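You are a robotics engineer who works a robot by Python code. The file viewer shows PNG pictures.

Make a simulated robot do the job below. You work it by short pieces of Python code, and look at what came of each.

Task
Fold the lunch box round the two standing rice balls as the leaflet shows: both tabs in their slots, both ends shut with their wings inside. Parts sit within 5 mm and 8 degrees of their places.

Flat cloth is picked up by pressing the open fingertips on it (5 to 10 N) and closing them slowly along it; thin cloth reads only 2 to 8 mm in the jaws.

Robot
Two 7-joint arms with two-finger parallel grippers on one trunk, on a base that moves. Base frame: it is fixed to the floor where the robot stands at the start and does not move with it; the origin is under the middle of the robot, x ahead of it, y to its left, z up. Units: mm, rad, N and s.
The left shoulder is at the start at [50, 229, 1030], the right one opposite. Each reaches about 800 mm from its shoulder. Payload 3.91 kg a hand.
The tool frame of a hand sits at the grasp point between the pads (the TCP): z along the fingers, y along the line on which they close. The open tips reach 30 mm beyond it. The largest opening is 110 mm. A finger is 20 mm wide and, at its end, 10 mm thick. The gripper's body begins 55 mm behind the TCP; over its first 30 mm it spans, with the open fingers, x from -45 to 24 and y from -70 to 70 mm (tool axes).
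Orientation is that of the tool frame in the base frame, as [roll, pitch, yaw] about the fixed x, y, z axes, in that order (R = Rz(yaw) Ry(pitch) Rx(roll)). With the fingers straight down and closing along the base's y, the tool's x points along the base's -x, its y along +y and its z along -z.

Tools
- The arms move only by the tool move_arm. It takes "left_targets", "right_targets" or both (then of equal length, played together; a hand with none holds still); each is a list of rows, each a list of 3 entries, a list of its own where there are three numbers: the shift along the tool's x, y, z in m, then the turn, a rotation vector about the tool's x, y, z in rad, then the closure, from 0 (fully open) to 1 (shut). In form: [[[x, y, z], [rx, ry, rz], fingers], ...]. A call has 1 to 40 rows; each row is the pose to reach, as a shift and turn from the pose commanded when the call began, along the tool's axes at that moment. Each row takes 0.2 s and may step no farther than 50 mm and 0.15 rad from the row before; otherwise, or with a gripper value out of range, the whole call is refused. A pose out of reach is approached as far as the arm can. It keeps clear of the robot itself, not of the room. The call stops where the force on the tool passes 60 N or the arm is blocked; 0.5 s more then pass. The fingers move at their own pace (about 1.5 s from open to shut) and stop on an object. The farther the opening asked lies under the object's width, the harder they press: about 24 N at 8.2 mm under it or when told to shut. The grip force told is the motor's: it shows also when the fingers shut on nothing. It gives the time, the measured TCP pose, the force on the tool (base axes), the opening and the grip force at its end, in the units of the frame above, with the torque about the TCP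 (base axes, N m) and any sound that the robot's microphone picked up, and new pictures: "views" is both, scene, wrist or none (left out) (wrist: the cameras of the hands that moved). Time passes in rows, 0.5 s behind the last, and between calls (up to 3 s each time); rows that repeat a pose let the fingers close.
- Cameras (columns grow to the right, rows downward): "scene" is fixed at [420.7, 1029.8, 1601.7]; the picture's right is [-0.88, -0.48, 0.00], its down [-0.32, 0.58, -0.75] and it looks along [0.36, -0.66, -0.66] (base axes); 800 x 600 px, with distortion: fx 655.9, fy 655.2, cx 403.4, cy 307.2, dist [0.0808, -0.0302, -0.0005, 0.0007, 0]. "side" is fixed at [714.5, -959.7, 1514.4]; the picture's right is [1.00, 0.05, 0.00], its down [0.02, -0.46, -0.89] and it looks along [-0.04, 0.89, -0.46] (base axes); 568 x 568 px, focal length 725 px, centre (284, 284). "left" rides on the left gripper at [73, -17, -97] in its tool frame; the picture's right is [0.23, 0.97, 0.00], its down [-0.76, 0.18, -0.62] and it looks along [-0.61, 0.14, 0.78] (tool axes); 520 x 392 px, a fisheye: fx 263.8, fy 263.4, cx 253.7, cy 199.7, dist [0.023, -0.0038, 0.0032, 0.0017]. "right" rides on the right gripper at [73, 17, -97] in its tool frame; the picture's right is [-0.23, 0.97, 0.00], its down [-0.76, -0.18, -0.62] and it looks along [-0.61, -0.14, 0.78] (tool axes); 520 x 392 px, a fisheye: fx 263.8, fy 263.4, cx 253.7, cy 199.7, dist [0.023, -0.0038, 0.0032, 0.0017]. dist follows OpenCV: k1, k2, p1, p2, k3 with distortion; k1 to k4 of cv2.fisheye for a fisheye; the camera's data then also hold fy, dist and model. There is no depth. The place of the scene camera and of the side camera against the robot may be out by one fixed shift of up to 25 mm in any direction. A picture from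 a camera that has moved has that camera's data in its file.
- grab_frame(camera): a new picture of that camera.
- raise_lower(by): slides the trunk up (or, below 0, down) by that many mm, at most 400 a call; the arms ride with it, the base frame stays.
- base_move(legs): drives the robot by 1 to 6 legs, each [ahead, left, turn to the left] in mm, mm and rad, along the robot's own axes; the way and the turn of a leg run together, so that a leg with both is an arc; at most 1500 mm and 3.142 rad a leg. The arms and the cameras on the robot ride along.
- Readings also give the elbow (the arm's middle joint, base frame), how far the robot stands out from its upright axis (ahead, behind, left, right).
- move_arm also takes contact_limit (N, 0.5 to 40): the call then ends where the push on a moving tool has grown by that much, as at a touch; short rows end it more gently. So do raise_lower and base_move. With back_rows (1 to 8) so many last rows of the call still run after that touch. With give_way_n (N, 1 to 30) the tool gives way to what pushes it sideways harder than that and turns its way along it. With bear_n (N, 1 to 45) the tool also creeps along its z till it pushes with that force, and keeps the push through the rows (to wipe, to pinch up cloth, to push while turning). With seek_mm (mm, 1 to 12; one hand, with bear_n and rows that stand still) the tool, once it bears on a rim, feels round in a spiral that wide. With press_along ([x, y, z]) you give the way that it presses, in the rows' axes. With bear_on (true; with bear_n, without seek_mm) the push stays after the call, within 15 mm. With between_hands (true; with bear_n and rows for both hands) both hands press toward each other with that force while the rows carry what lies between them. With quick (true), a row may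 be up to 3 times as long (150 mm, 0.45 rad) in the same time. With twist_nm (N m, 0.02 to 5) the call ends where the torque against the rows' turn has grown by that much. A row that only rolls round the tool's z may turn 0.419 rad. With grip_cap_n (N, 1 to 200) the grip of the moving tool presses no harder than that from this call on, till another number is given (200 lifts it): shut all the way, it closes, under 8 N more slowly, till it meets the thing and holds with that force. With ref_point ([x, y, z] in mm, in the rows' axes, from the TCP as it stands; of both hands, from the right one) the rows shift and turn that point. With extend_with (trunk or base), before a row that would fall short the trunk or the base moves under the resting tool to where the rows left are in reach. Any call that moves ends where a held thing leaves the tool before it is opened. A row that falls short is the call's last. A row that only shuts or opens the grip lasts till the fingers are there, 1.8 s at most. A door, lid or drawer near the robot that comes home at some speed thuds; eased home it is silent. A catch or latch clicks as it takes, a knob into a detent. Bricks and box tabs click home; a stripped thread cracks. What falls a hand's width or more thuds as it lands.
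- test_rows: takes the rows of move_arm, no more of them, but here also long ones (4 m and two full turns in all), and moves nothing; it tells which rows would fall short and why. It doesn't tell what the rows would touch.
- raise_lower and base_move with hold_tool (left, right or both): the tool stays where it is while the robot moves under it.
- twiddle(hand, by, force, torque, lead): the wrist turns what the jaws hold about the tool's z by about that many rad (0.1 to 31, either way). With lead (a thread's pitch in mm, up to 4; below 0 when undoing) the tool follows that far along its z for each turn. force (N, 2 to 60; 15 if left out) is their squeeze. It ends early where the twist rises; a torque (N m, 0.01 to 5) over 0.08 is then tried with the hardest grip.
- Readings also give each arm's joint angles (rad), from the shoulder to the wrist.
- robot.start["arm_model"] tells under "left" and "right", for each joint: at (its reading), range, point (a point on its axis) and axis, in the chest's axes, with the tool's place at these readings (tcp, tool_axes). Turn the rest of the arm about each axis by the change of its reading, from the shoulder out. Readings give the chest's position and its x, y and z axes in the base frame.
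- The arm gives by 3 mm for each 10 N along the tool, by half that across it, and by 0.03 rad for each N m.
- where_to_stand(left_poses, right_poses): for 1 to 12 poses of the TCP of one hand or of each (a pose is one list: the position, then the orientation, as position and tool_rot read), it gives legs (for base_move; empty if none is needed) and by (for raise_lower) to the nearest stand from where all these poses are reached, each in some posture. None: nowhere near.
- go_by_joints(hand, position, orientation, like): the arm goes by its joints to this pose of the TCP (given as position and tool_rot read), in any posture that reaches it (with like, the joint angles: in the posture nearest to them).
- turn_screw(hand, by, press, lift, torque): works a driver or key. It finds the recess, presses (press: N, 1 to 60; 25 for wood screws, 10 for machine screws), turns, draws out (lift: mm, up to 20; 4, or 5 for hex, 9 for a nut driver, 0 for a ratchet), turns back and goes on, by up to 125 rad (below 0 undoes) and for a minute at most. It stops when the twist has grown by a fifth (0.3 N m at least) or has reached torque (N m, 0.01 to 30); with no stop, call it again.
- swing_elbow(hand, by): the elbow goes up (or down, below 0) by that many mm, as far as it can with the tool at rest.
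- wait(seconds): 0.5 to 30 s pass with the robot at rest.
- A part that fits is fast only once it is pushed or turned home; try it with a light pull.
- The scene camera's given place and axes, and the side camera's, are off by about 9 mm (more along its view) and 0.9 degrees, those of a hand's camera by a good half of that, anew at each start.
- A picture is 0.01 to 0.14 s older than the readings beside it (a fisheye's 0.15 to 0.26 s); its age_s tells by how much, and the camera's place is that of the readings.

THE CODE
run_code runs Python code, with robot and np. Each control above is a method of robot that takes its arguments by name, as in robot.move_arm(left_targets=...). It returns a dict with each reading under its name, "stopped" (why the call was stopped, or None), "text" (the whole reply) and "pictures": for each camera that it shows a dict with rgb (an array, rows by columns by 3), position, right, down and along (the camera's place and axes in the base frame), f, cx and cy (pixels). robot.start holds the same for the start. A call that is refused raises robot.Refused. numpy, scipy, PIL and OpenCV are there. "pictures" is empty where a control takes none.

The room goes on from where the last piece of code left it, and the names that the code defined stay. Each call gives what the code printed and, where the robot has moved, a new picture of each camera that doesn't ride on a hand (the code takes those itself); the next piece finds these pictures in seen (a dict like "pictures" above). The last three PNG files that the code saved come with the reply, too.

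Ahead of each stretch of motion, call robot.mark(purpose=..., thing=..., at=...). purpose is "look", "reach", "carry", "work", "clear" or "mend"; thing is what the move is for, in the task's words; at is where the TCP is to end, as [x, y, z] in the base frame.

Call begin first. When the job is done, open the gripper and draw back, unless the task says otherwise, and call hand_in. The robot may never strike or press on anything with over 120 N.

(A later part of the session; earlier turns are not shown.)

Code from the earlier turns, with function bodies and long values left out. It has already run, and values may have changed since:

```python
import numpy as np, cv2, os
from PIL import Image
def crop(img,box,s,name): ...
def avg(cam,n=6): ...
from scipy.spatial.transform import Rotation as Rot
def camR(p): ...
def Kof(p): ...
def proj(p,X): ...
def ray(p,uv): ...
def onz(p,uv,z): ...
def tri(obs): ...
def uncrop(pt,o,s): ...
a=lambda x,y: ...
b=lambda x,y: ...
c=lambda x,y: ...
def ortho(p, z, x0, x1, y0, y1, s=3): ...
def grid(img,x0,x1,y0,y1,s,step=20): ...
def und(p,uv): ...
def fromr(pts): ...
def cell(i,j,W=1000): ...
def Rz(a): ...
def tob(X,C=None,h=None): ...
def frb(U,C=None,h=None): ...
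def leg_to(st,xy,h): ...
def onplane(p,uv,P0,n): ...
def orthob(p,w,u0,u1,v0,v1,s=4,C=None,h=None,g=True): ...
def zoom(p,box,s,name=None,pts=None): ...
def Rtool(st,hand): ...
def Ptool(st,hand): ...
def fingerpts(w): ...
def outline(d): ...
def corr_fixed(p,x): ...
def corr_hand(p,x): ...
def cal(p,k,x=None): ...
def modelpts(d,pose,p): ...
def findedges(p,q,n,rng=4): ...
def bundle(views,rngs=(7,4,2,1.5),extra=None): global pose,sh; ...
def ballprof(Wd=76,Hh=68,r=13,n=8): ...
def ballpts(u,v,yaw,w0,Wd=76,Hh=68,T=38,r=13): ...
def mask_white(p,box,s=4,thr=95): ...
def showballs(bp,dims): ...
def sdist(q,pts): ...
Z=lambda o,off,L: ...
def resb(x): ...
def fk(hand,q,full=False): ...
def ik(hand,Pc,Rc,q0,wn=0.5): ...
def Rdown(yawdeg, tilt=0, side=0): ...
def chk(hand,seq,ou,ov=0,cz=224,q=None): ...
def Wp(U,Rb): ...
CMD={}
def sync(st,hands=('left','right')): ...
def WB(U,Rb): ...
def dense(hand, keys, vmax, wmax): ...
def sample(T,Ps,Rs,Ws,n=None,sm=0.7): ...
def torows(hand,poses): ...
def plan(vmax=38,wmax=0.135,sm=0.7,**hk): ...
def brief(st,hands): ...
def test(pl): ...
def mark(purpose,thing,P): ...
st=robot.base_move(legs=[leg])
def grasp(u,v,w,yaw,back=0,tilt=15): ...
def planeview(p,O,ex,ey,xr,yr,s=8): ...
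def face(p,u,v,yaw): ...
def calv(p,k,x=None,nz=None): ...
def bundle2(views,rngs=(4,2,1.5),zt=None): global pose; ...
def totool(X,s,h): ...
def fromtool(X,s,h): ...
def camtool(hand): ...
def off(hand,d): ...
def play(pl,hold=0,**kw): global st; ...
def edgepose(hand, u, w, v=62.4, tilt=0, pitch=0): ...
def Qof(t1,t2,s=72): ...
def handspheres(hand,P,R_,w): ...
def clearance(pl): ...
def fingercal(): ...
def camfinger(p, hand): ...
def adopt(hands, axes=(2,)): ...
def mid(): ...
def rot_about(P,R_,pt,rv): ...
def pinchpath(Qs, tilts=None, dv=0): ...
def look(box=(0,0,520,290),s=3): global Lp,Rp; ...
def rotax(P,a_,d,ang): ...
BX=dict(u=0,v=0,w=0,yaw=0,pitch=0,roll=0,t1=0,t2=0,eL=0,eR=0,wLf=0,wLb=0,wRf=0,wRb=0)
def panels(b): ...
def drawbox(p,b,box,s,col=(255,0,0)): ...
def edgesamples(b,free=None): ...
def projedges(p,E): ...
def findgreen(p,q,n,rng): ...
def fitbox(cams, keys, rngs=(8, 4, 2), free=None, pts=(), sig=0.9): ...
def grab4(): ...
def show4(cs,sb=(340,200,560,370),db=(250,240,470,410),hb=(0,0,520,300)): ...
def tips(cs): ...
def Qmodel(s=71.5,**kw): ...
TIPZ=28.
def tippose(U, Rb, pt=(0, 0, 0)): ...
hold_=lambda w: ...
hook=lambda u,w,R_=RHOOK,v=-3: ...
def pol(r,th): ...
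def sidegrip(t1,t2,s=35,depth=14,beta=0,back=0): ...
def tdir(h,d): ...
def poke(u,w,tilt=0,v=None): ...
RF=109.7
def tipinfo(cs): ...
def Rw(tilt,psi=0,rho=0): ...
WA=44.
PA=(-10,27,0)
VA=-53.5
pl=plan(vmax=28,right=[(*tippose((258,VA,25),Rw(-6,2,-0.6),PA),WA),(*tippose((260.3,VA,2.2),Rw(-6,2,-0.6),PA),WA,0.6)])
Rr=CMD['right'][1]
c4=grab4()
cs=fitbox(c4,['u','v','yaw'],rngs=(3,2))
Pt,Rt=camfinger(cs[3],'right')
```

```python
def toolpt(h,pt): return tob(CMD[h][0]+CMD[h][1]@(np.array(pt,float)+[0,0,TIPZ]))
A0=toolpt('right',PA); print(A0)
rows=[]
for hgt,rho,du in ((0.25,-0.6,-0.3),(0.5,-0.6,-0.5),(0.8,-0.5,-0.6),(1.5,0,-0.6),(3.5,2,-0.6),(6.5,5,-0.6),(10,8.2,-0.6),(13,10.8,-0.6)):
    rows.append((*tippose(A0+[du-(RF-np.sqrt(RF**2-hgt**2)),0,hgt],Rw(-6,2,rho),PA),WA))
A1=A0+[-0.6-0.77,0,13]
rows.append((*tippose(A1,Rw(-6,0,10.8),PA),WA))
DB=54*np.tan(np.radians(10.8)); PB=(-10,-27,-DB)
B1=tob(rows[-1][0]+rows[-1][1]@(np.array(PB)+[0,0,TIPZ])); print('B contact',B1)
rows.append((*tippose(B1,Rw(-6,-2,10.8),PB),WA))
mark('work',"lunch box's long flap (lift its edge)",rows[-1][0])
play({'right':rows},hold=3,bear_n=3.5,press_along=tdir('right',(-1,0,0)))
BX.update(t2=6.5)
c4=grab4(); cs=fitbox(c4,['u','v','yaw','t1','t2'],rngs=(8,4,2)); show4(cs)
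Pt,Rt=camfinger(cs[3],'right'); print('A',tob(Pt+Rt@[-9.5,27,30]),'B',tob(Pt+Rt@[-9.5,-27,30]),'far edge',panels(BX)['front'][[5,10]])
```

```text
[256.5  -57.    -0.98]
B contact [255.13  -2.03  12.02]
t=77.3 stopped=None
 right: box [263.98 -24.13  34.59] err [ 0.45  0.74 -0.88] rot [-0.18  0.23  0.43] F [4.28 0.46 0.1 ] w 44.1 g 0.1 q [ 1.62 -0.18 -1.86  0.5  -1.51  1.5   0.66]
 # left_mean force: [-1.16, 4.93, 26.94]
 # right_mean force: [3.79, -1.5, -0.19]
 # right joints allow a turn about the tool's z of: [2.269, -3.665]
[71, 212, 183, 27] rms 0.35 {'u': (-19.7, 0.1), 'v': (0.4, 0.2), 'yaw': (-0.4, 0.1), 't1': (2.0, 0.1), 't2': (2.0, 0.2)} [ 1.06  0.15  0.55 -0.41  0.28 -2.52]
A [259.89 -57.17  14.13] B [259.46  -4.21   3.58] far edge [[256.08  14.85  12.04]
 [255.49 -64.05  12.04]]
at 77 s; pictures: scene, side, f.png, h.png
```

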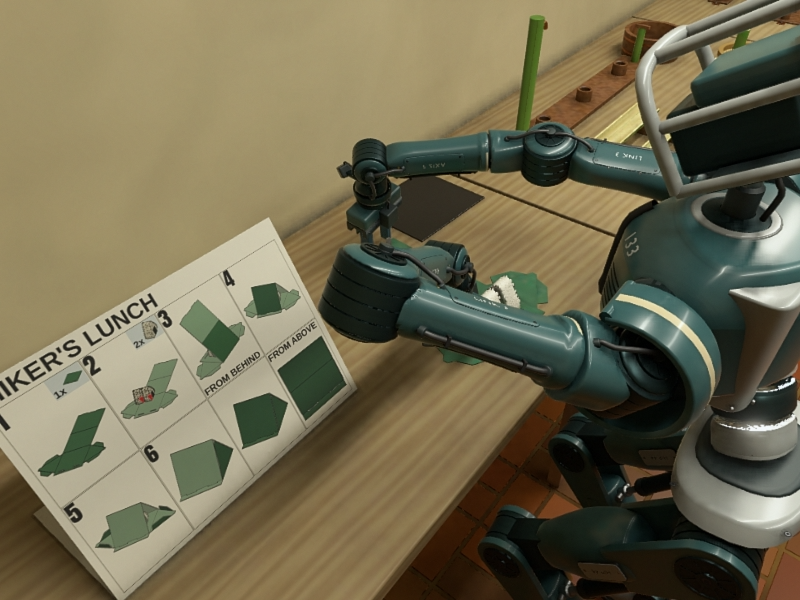

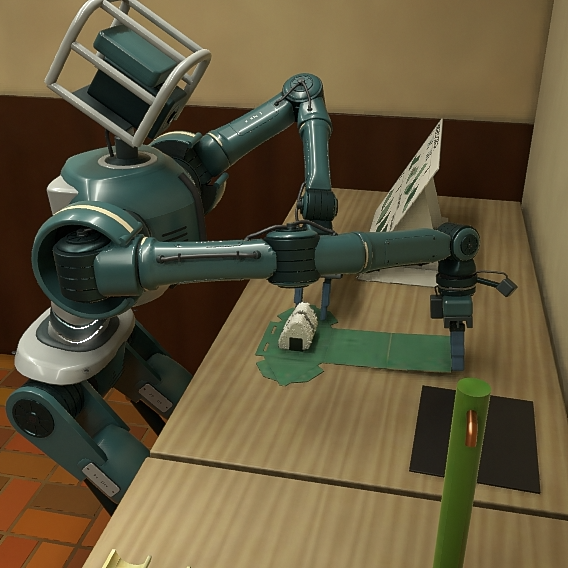

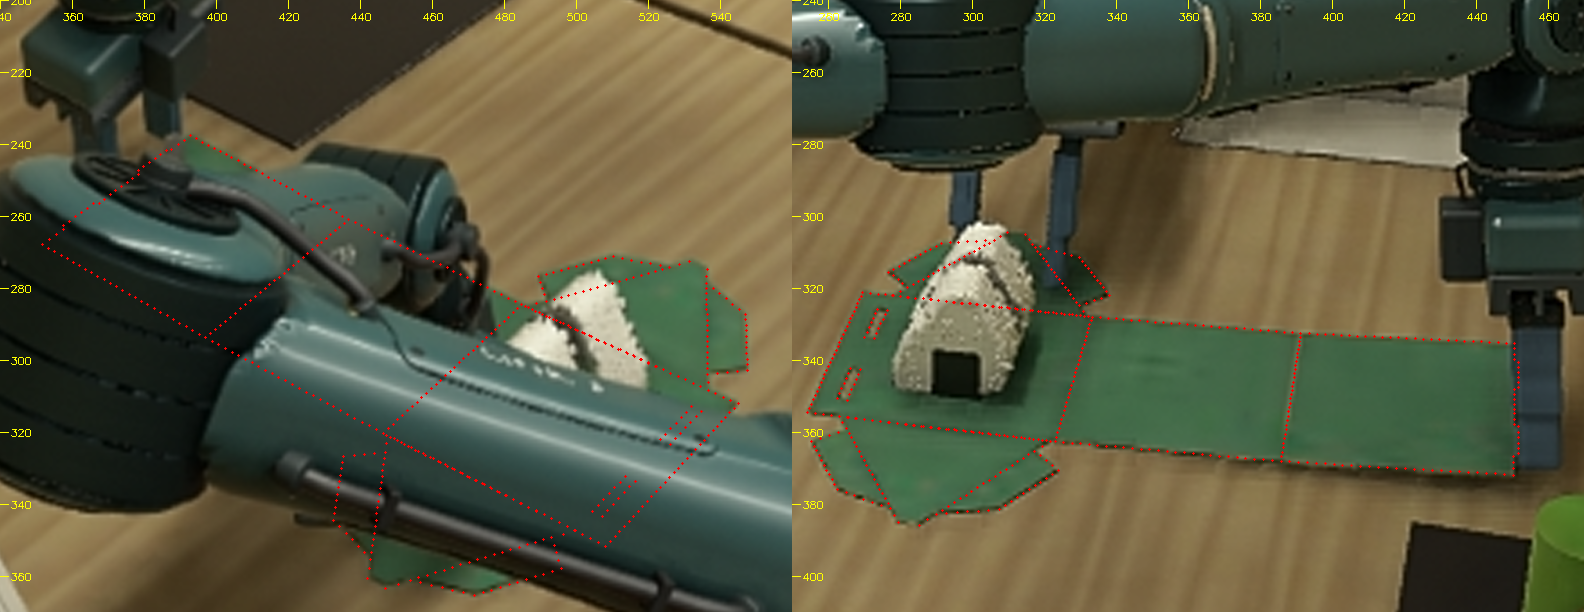

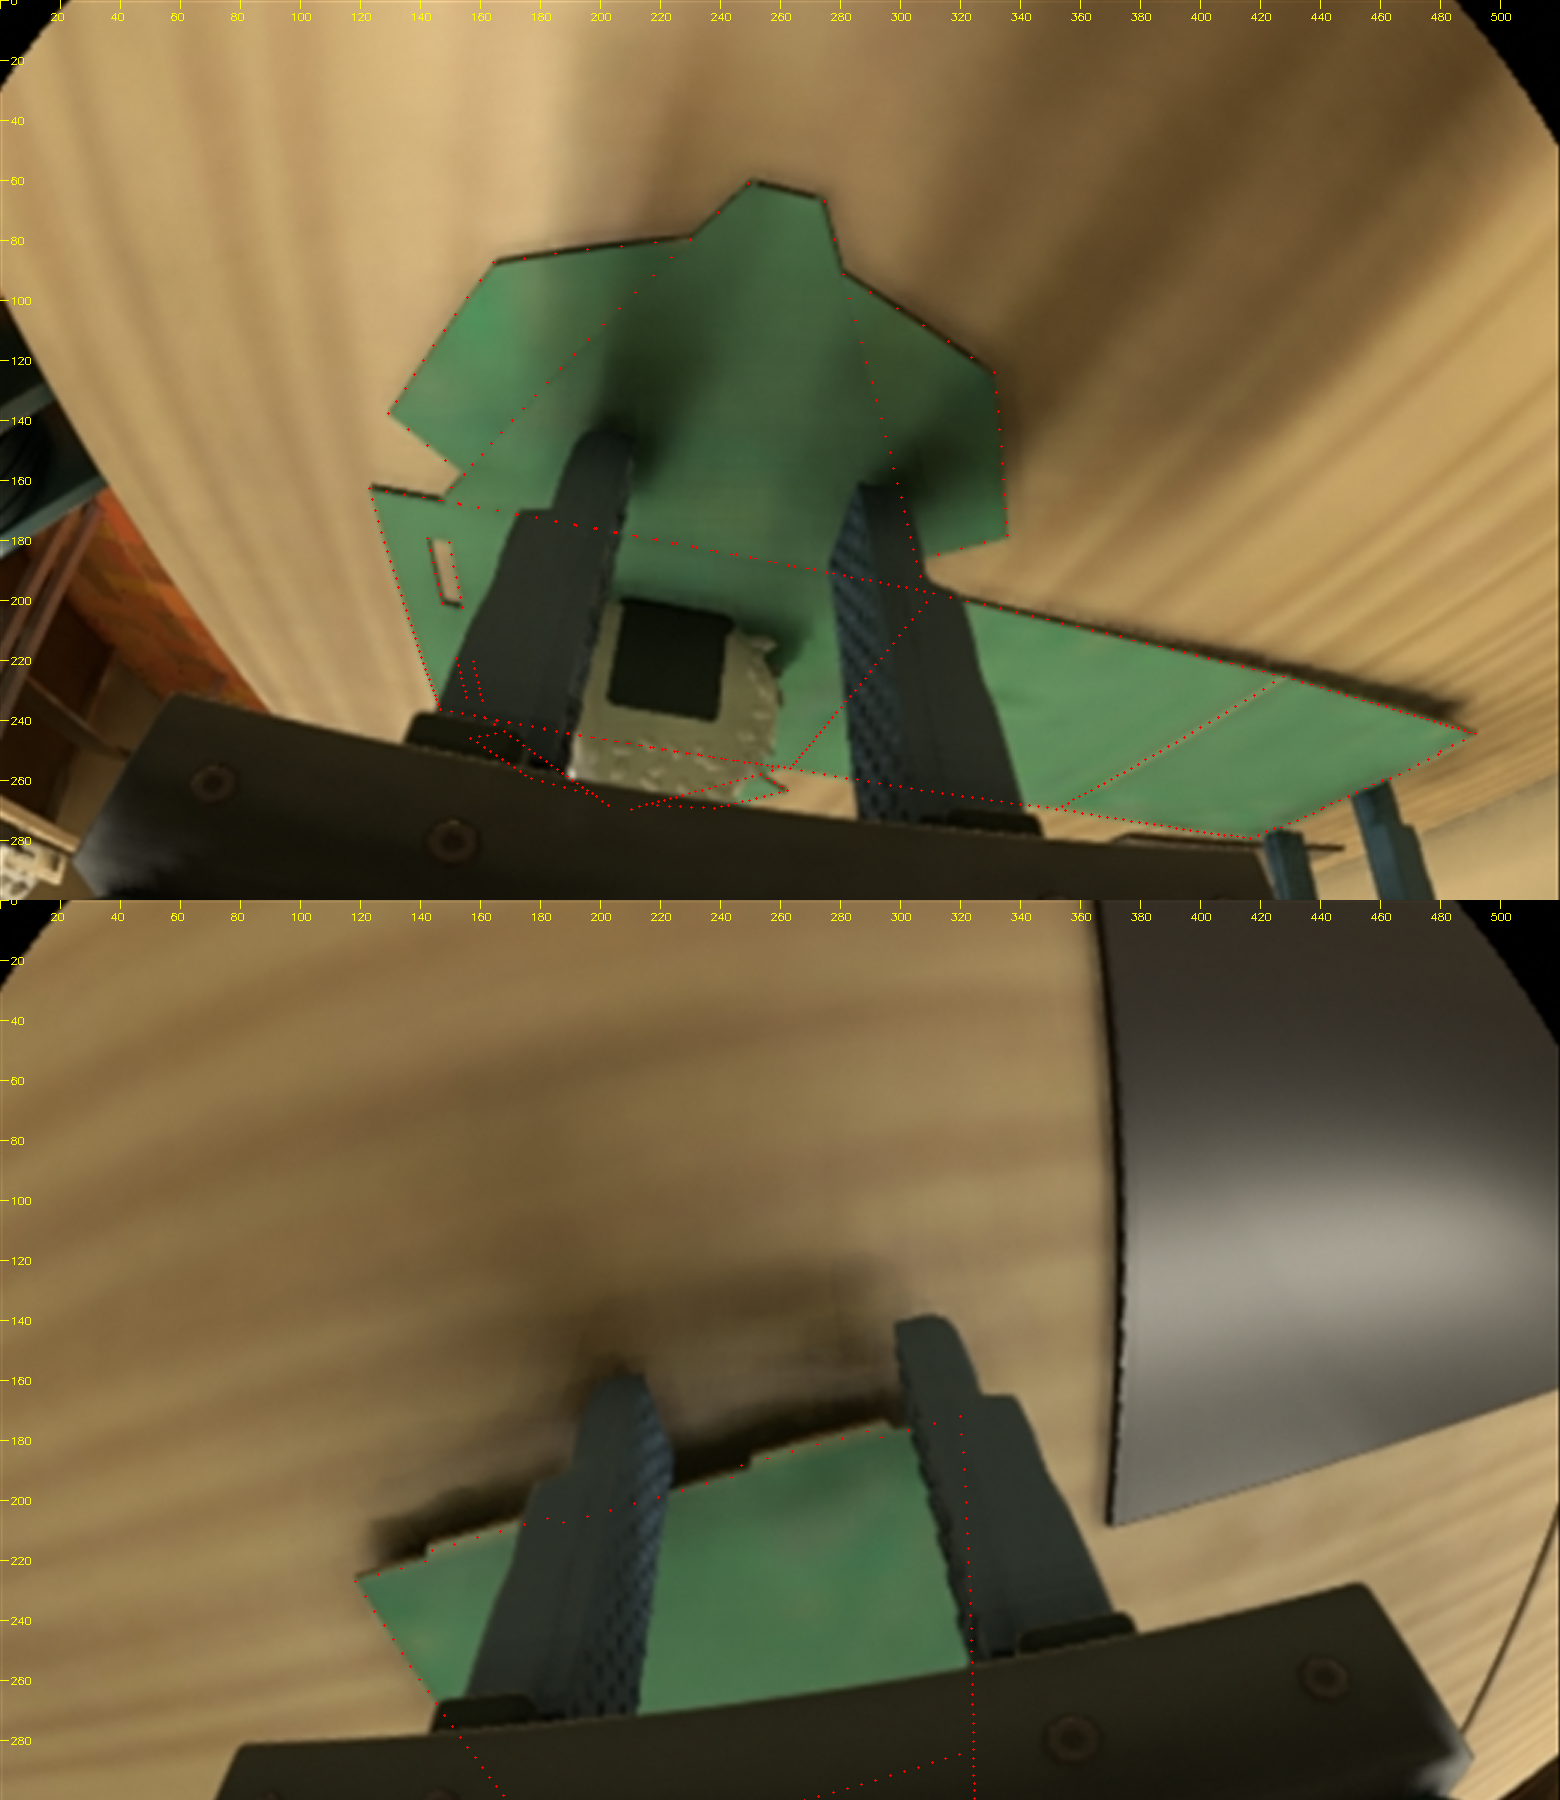

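```python
adopt(['right'],(0,))
PB=(-10,-27,-9.5); B1=toolpt('right',PB); print(B1)
rows=[]
for hgt,rho in ((13,10.3),(18,9),(26,6.5),(35,4),(44,1.5),(50,0)):
    du=-(np.sqrt(220**2-11.5**2)-np.sqrt(220**2-hgt**2))*1.15
    rows.append((*tippose(B1+[du,-0.5,hgt-11.5],Rw(-6,-2,rho),PB),WA))
mark('work',"lunch box's long flap (raise it)",rows[-1][0])
play({'right':rows},hold=5,bear_n=3.3,press_along=tdir('right',(-1,0,0)))
BX.update(t1=8,t2=10)
def state(keys=('u','v','yaw','pitch','t1','t2'),rngs=(10,5,2),**kw):
    global c4,cs
    c4=grab4(); cs=fitbox(c4,list(keys),rngs=rngs); show4(cs,**kw)
    Pt,Rt=camfinger(cs[3],'right'); F=panels(BX)['front']; A_=(F[0]+F[11])/2; B_=(F[1]+F[10])/2; d=(B_-A_)/np.linalg.norm(B_-A_); nn=np.cross(d,[0,1,0])
    for nm,pt in(('Bnear',(-10,-27)),('Bfar',(10,-27)),('Anear',(-10,27))):
        T1=tob(Pt+Rt@[*pt,30]); T2=tob(fromtool([*pt,TIPZ],st,'right'))
        print(nm,'cam',T1,'s %.1f n %.1f'%((T1-A_)@d,(T1-A_)@nn),'| read',T2,'s %.1f n %.1f'%((T2-A_)@d,(T2-A_)@nn))
    print('ridge',A_,'edge',B_)
state()
```

```text
[255.67  -2.18  11.24]
t=79.6 stopped=None
 right: box [259.57 -27.04  68.09] err [ 1.24  2.27 -1.19] rot [-0.2  -0.27  0.32] F [ 2.78 -0.28  0.6 ] w 44.1 g 0.0 q [ 1.68 -0.01 -1.75  0.72 -1.43  1.46  0.69]
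 # left_mean force: [-0.99, 4.6, 27.02]
 # right_mean force: [1.95, -0.46, 0.32]
 # right joints allow a turn about the tool's z of: [2.269, -3.665]
[87, 207, 157, 27] rms 0.41 {'u': (-19.6, 0.1), 'v': (-0.0, 0.2), 'yaw': (-0.5, 0.1), 'pitch': (0.4, 0.1), 't1': (9.4, 0.2), 't2': (5.7, 0.2)} [ 1.01  0.74  0.78  0.44 -0.09 -2.87]
Bnear cam [253.52  -2.92  43.09] s 110.6 n -7.3 | read [251.65  -0.45  39.05] s 107.7 n -10.7
Bfar cam [273.41  -2.31  45.08] s 130.3 n -10.7 | read [271.54   0.14  41.05] s 127.4 n -14.1
Anear cam [255.13 -56.9   43.53] s 112.7 n -7.3 | read [253.21 -54.43  39.41] s 109.7 n -10.8
ridge [145.02  -1.41  20.54] edge [250.72  -2.31  49.88]
at 80 s; pictures: scene, side, f.png, h.png
```

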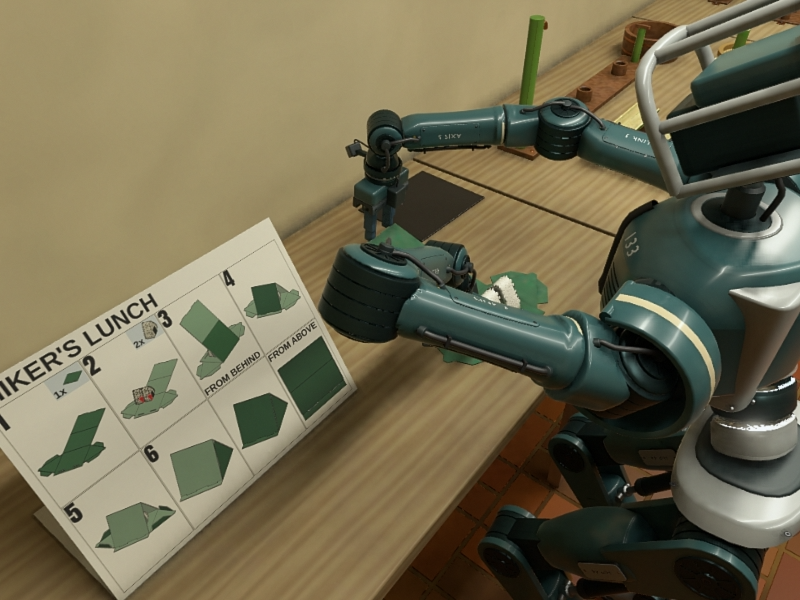

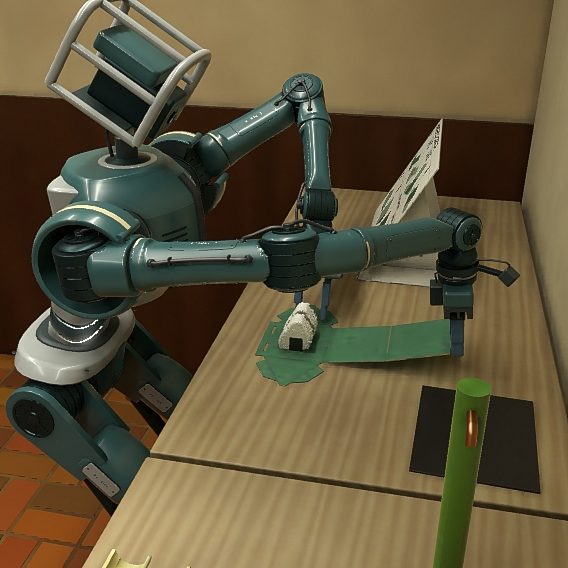

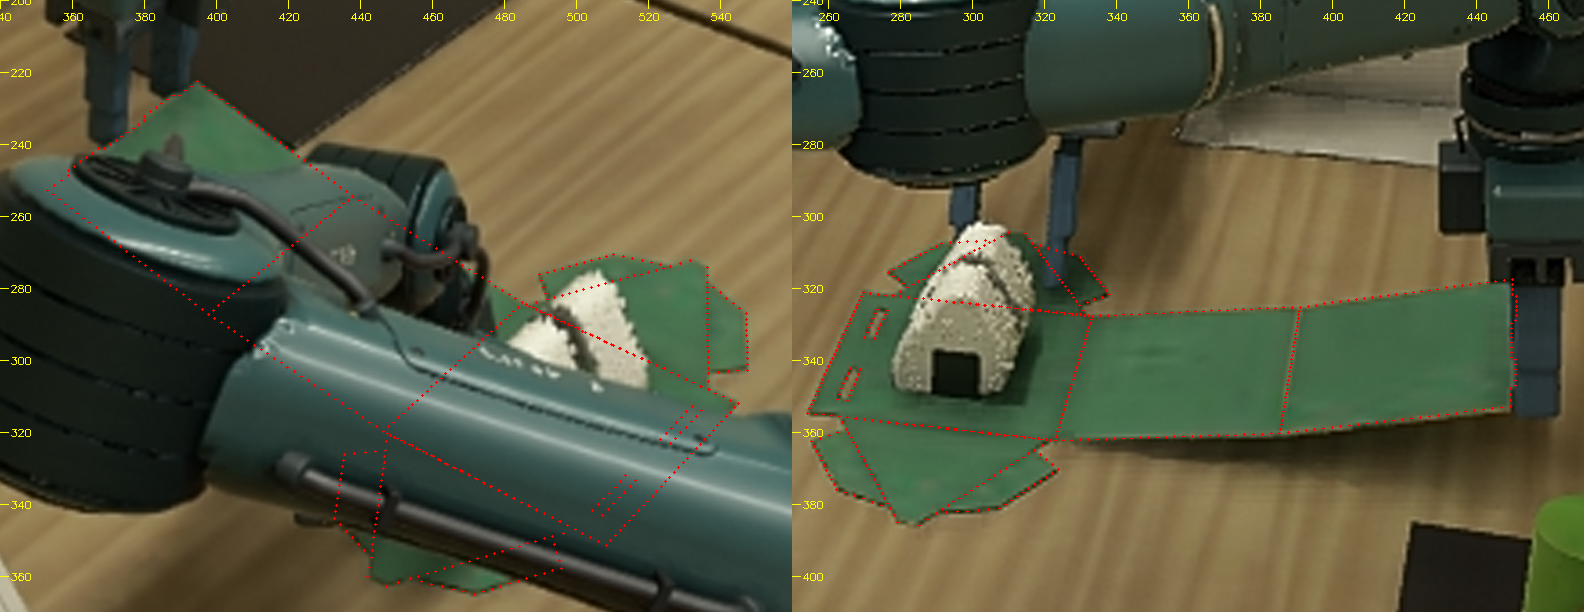

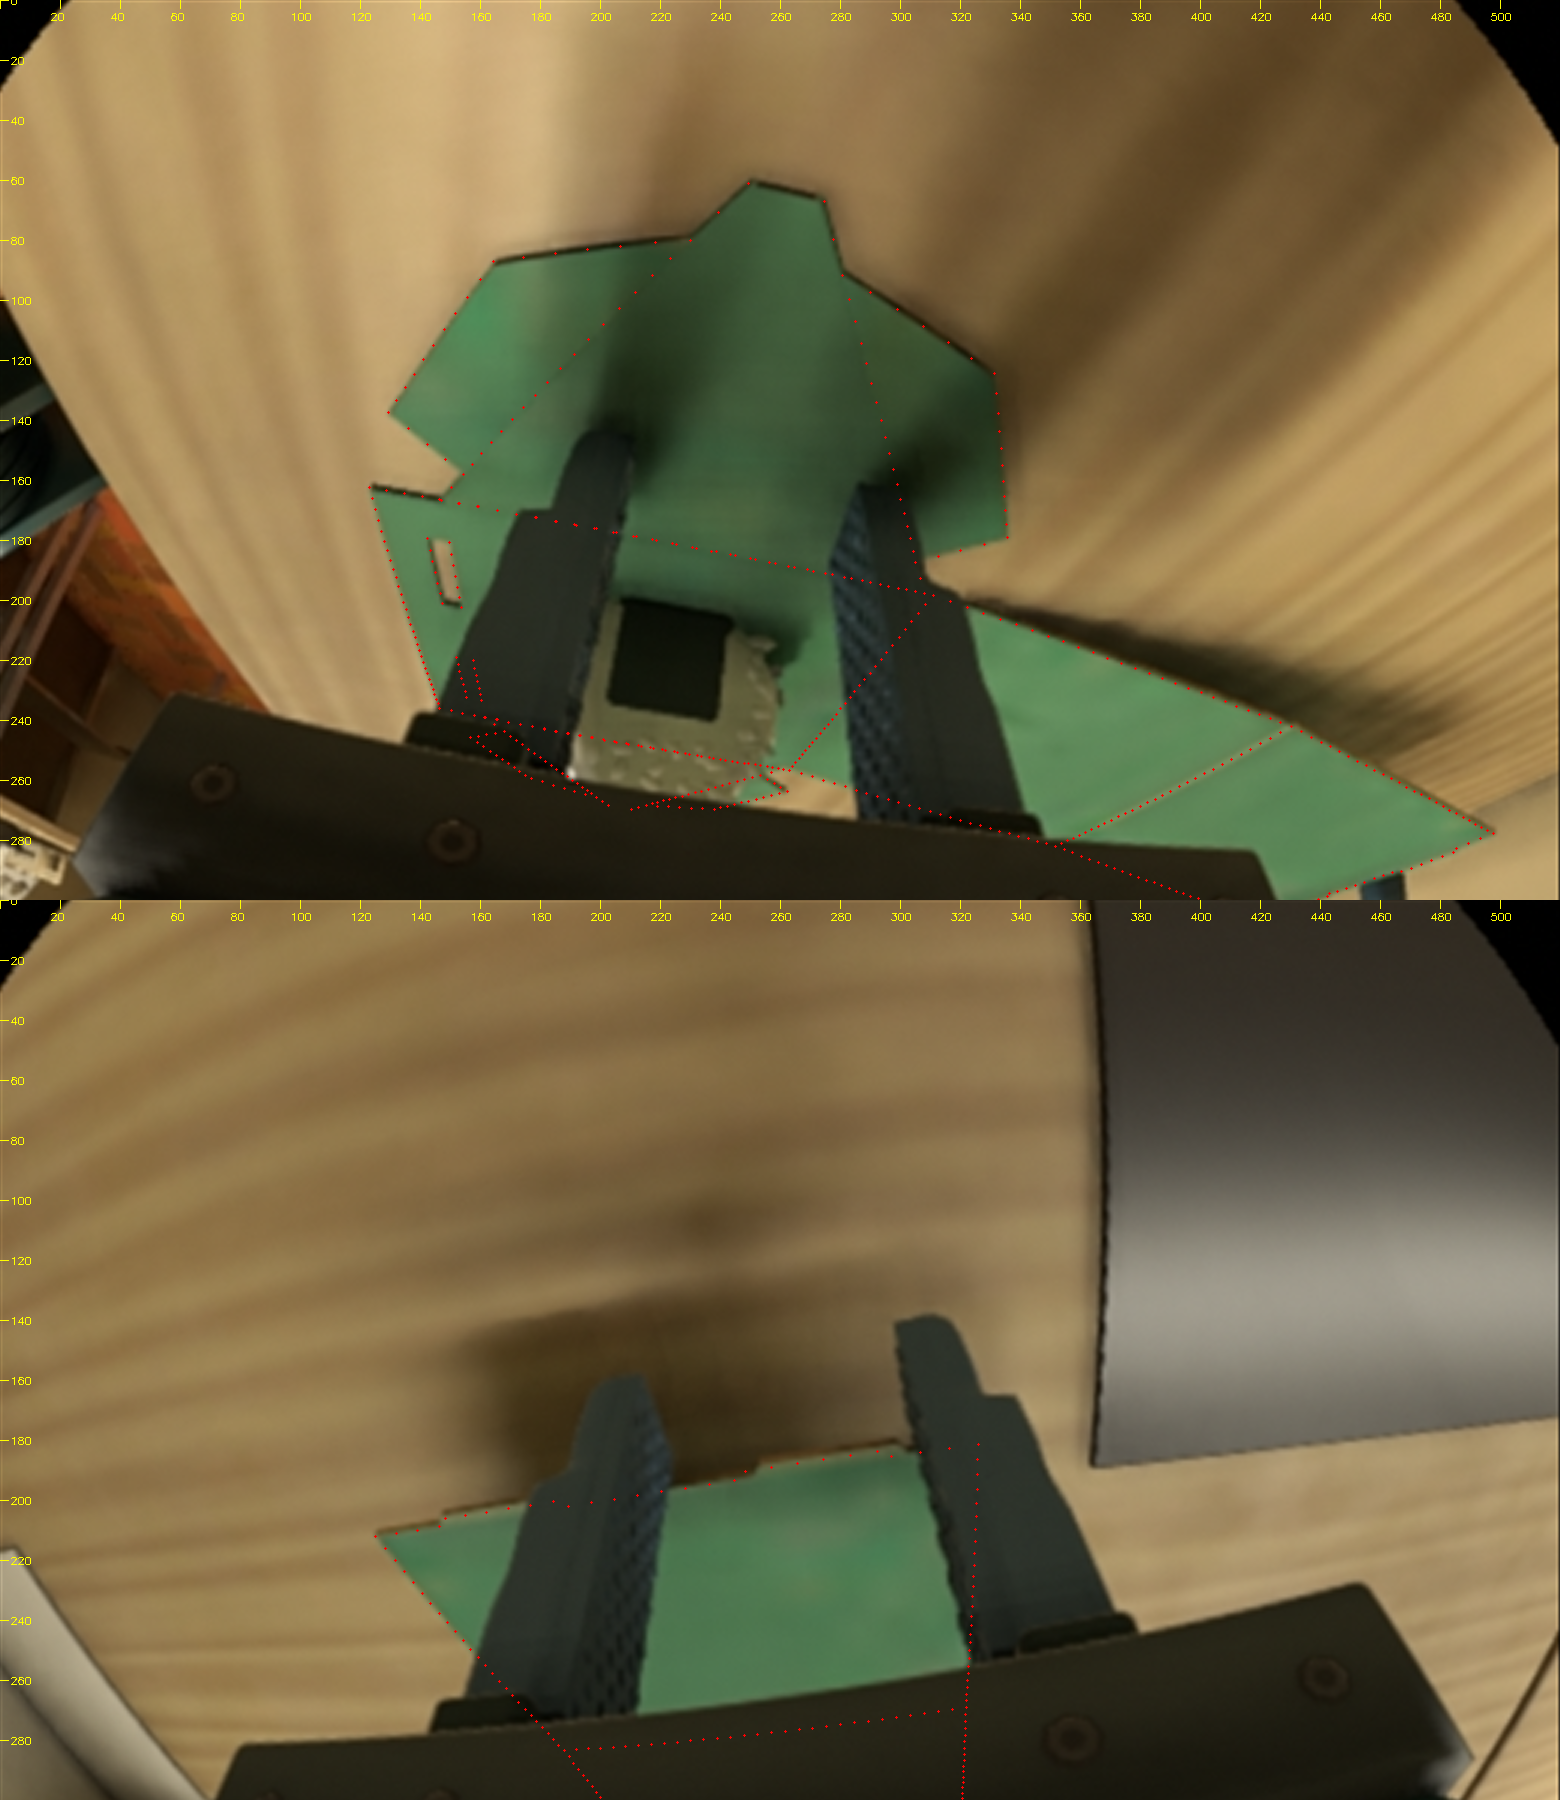

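```python
def wall(t1,t2):
    F=panels({**BX,'t1':t1,'t2':t2})['front']; A_=(F[0]+F[11])/2; B_=(F[1]+F[10])/2; d=(B_-A_)/np.linalg.norm(B_-A_); return A_,d,np.cross(d,[0,1,0])
A_,d_,n_=wall(BX['t1'],BX['t2']); E_=A_+RF*d_-0.75*n_
OFS=toolpt('right',PB)-E_; OFS[1]=0; VB=toolpt('right',PB)[1]; print('offset',OFS,VB)
SN=RF-9.5
def sweep(t1,t2,tilt=0,psi=0,sn=None):
    A_,d,n=wall(t1,t2); a_=t1+t2+BX['pitch']; sn=SN if sn is None else sn
    if a_<=90-tilt: X,pt=A_+RF*d-0.75*n,PB
    elif a_<=180-tilt: X,pt=A_+sn*d-0.75*n,(-10,-27,0)
    else: X,pt=A_+(sn-20)*d-0.75*n,(10,-27,0)
    X=X+OFS; X[1]=VB
    return (*tippose(X,Rw(tilt,psi,0),pt),WA)
seq=[(9.6,8,-6,-2),(10.5,13,-6,-2),(12,20,-5,-1.5),(14,28,-4,-1),(17,37,-2.5,-0.5),(20.5,45,-1,-0.3),(25,52,0,-0.3),(31,57,0,-0.3),(39,58,0,-0.3),(48,58,0,-0.3),(57,58,0,-0.3),(65,58,0,-0.3),(71,58,0,-0.3),(74,58,0,-0.3)]
rows=[sweep(*s_) for s_ in seq]; print(np.array([tob(r[0]) for r in rows]).round(1)[:,[0,2]].T)
pl={'right':rows}; test(pl); o=clearance(pl)
mark('work',"lunch box's back wall (fold it up)",rows[-1][0])
play(pl,hold=4)
BX.update(t1=74,t2=58); state(sb=(390,150,610,320),db=(215,190,435,360))
```

```text
offset [-1.53  0.    0.58] -2.676274534019257
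[[256.9 252.6 244.6 232.3 213.9 193.1 169.2 142.8 117.9  90.4  61.9  36.1  16.8   7.3]
 [ 74.3  86.6 103.6 122.4 143.1 160.3 175.1 188.1 200.  209.3 214.3 214.9 213.  211.3]]
14 rows: every row is in reach
hand-hand 79.0 13 leaflet 125.0 0 table 68.0 q {'left': array([ 2.15,  0.68, -2.32,  2.24, -1.29,  0.7 ,  2.85]), 'right': array([ 2.04,  0.36, -1.55,  1.8 , -1.1 ,  1.65,  1.45])}
t=83.3 stopped=None
 right: box [  9.57 -26.2  209.99] err [ 2.25  3.43 -1.28] rot [-0.09 -0.06 -0.07] F [0.49 0.08 0.4 ] w 44.1 g 0.0 q [ 2.02  0.36 -1.52  1.79 -1.11  1.67  1.46]
 # left_mean force: [-0.48, 4.56, 26.84]
 # right_mean force: [0.24, -0.25, 0.18]
 # right joints allow a turn about the tool's z of: [2.269, -4.538]
[85, 140, 89, 67] rms 0.61 {'u': (-19.8, 0.1), 'v': (-0.1, 0.2), 'yaw': (-0.5, 0.1), 'pitch': (0.6, 0.1), 't1': (80.0, 0.2), 't2': (45.8, 0.6)} [ 0.46  1.21  0.58 -2.65 -0.77  0.95]
Bnear cam [ -0.93   0.38 181.38] s 89.1 n 2.5 | read [ -0.63   0.69 181.95] s 89.4 n 1.9
Bfar cam [ 19.07   0.61 181.32] s 77.1 n -13.6 | read [ 19.37   0.82 181.93] s 77.5 n -14.2
Anear cam [ -0.32 -53.61 181.61] s 88.6 n 1.9 | read [ -0.28 -53.31 182.04] s 89.0 n 1.6
ridge [ 53.97  -0.72 111.2 ] edge [-11.16  -0.2  199.47]
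at 83 s; pictures: scene, side, f.png, h.png
```

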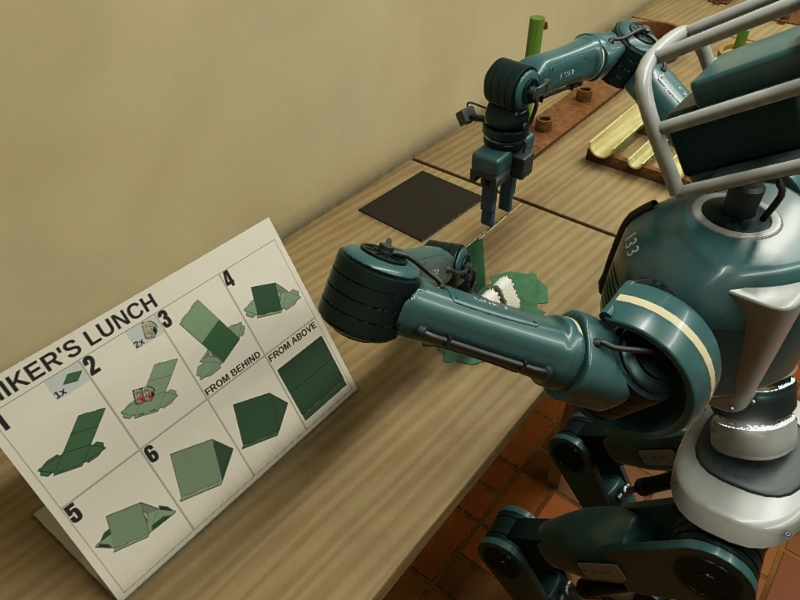

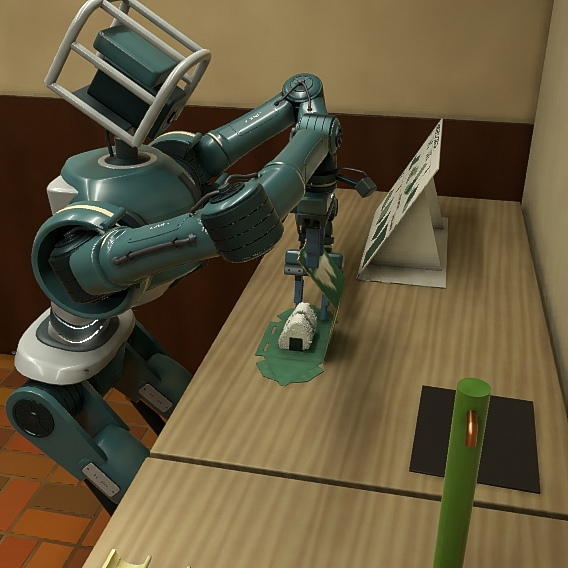

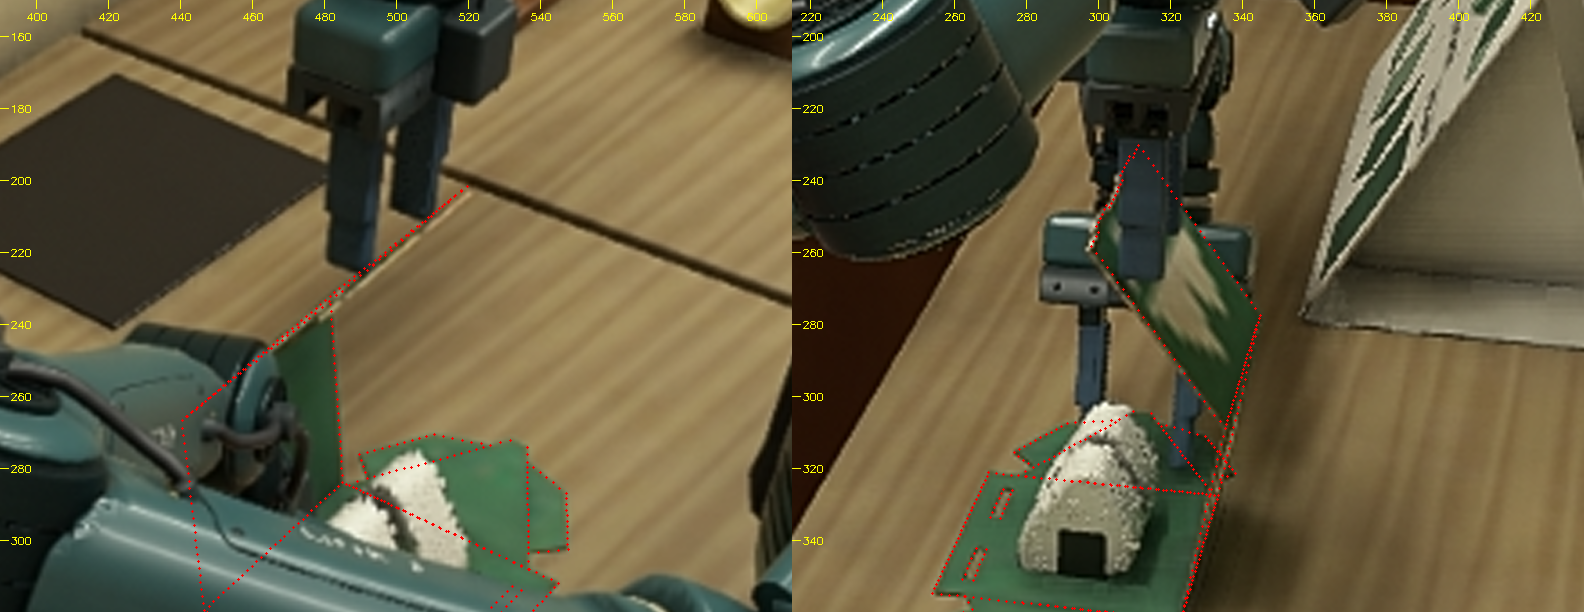

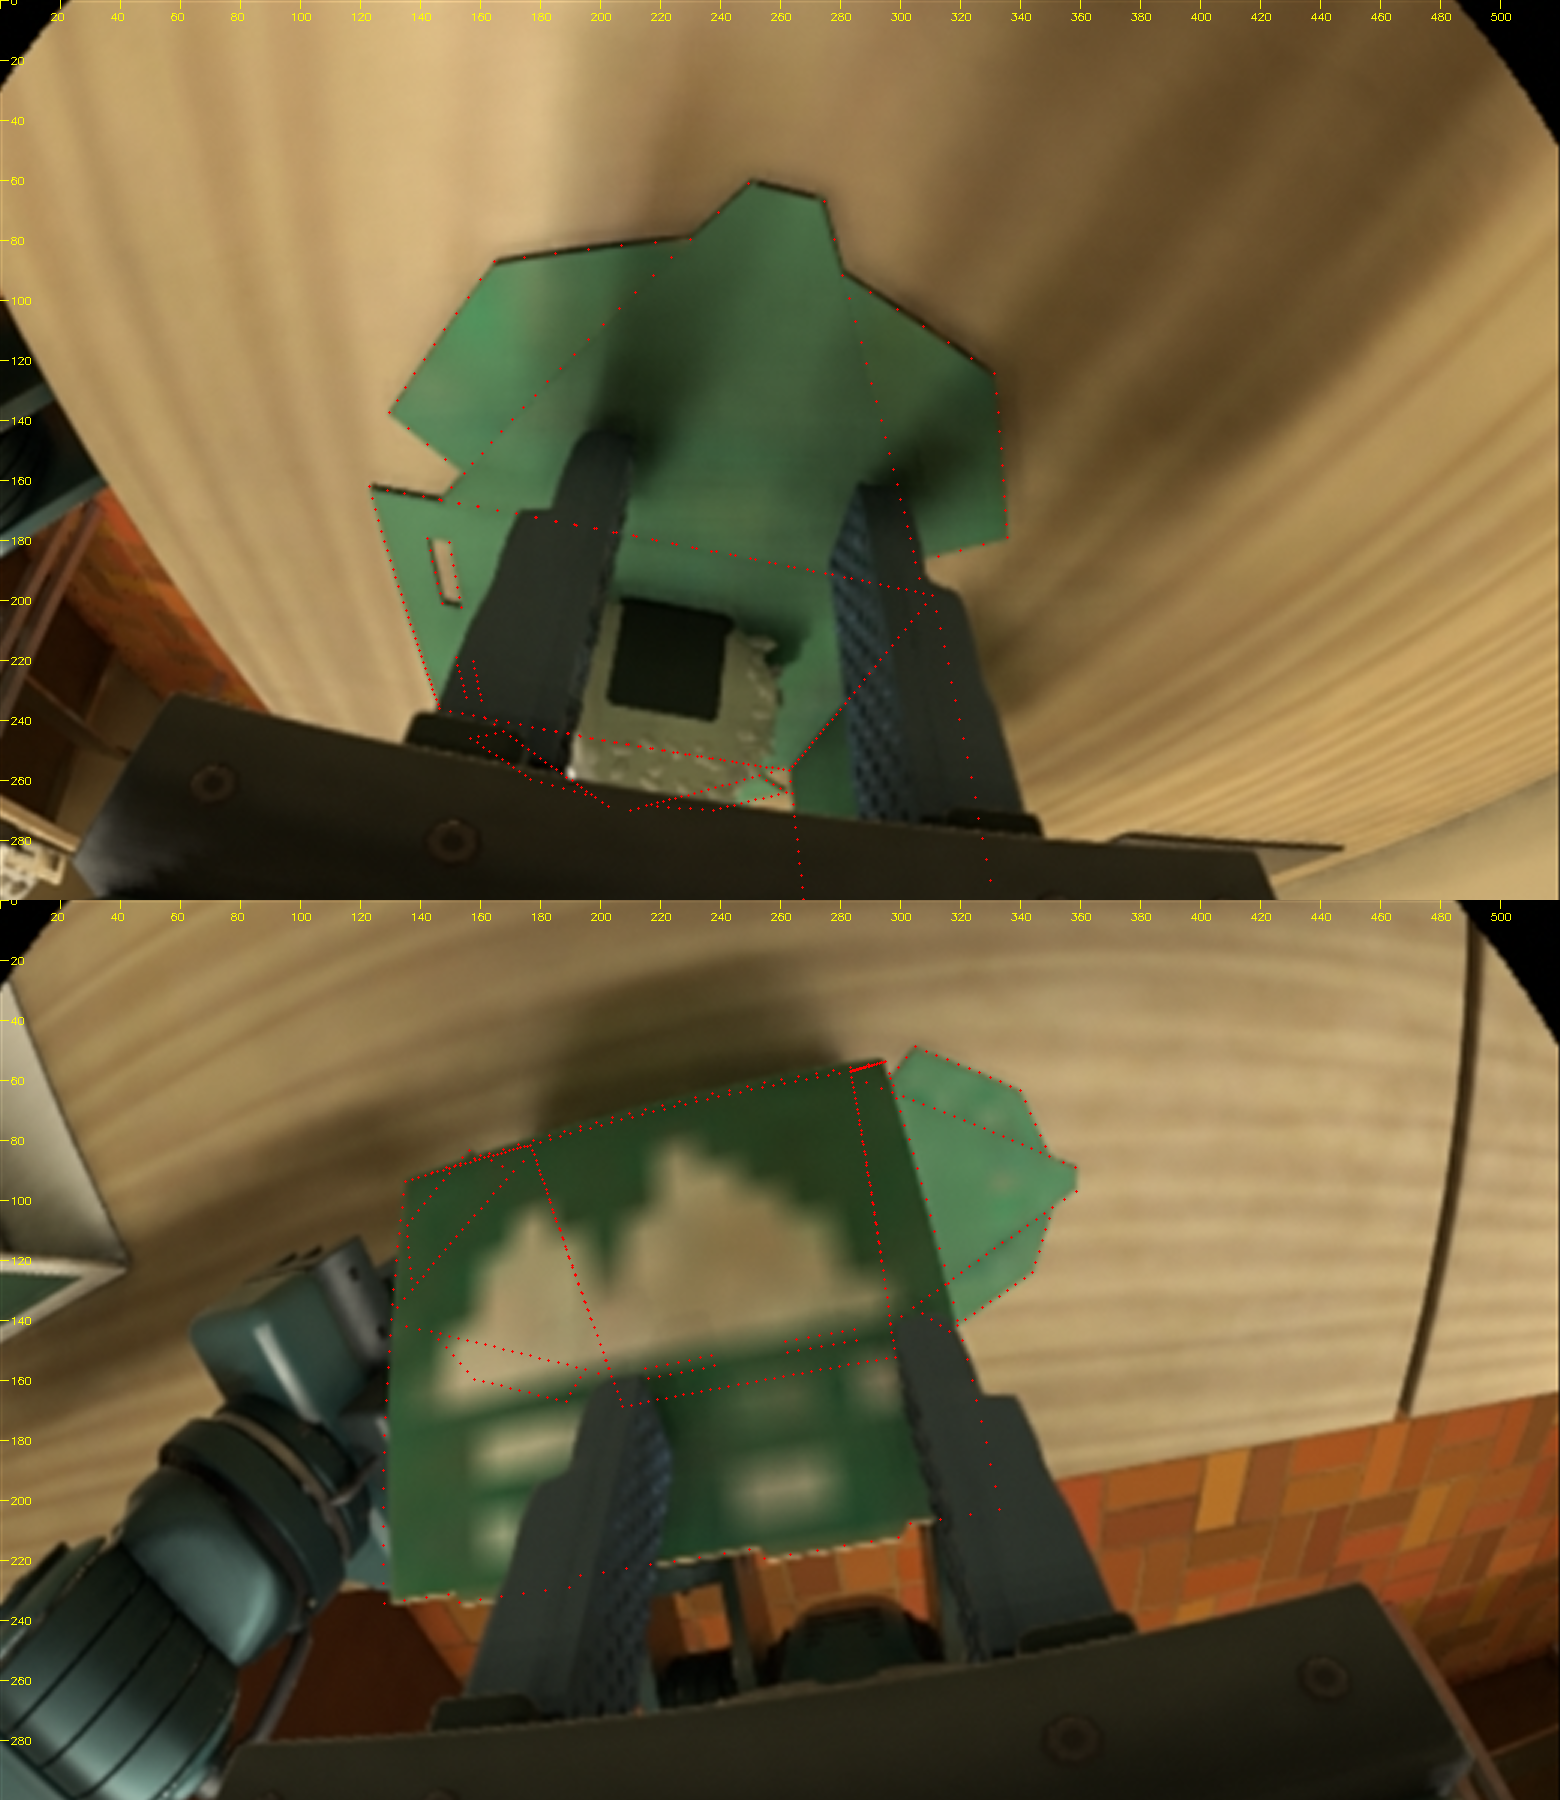

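```python
def rebase(sn):
    global SN,OFS
    SN=sn; OFS=np.zeros(3); r=sweep(BX['t1'],BX['t2'],0,-0.3); OFS=tob(CMD['right'][0])-tob(r[0]); OFS[1]=0; print('offset',OFS)
BX['t2']=47.5; rebase(89.2)
rows=[sweep(a_,b_,0,-0.3) for a_,b_ in((81.5,48.5),(85,50.5),(89.5,53),(94,55.5),(97,57),(98,57.5))]
mark('work',"lunch box's back wall (fold it over the rice balls)",rows[-1][0])
play({'right':rows},hold=3)
BX.update(t1=99,t2=55); state(sb=(420,150,640,320),db=(200,190,420,360))
```

```text
offset [-2.34  0.    1.41]
t=85.2 stopped=None
 right: box [-54.16 -26.4  177.09] err [-0.08  3.22 -0.58] rot [ 0.03 -0.06 -0.13] F [ 0.12 -0.79  0.8 ] w 44.1 g 0.1 q [ 2.02  0.38 -1.54  2.04 -1.1   1.56  1.66]
 # left_mean force: [-0.68, 4.55, 26.9]
 # right_mean force: [-0.33, 0.32, 0.64]
 # right joints allow a turn about the tool's z of: [2.269, -4.712]
[74, 123, 86, 84] rms 0.66 {'u': (-19.8, 0.1), 'v': (0.2, 0.2), 'yaw': (-0.5, 0.1), 'pitch': (0.4, 0.1), 't1': (97.3, 0.2), 't2': (59.3, 0.4)} [ 0.77  0.68  0.37 -0.94  0.54  2.11]
Bnear cam [-64.81  -0.03 148.46] s 93.7 n -0.8 | read [-64.39   0.54 149.11] s 93.5 n -1.6
Bfar cam [-44.81   0.14 148.58] s 75.3 n -8.7 | read [-44.39   0.69 149.09] s 75.1 n -9.3
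Anear cam [-64.36 -54.03 148.5 ] s 92.9 n -1.0 | read [-63.99 -53.46 149.08] s 92.8 n -1.7
ridge [ 21.11  -0.12 111.15] edge [-79.88   0.68 154.  ]
at 85 s; pictures: scene, side, f.png, h.png
```

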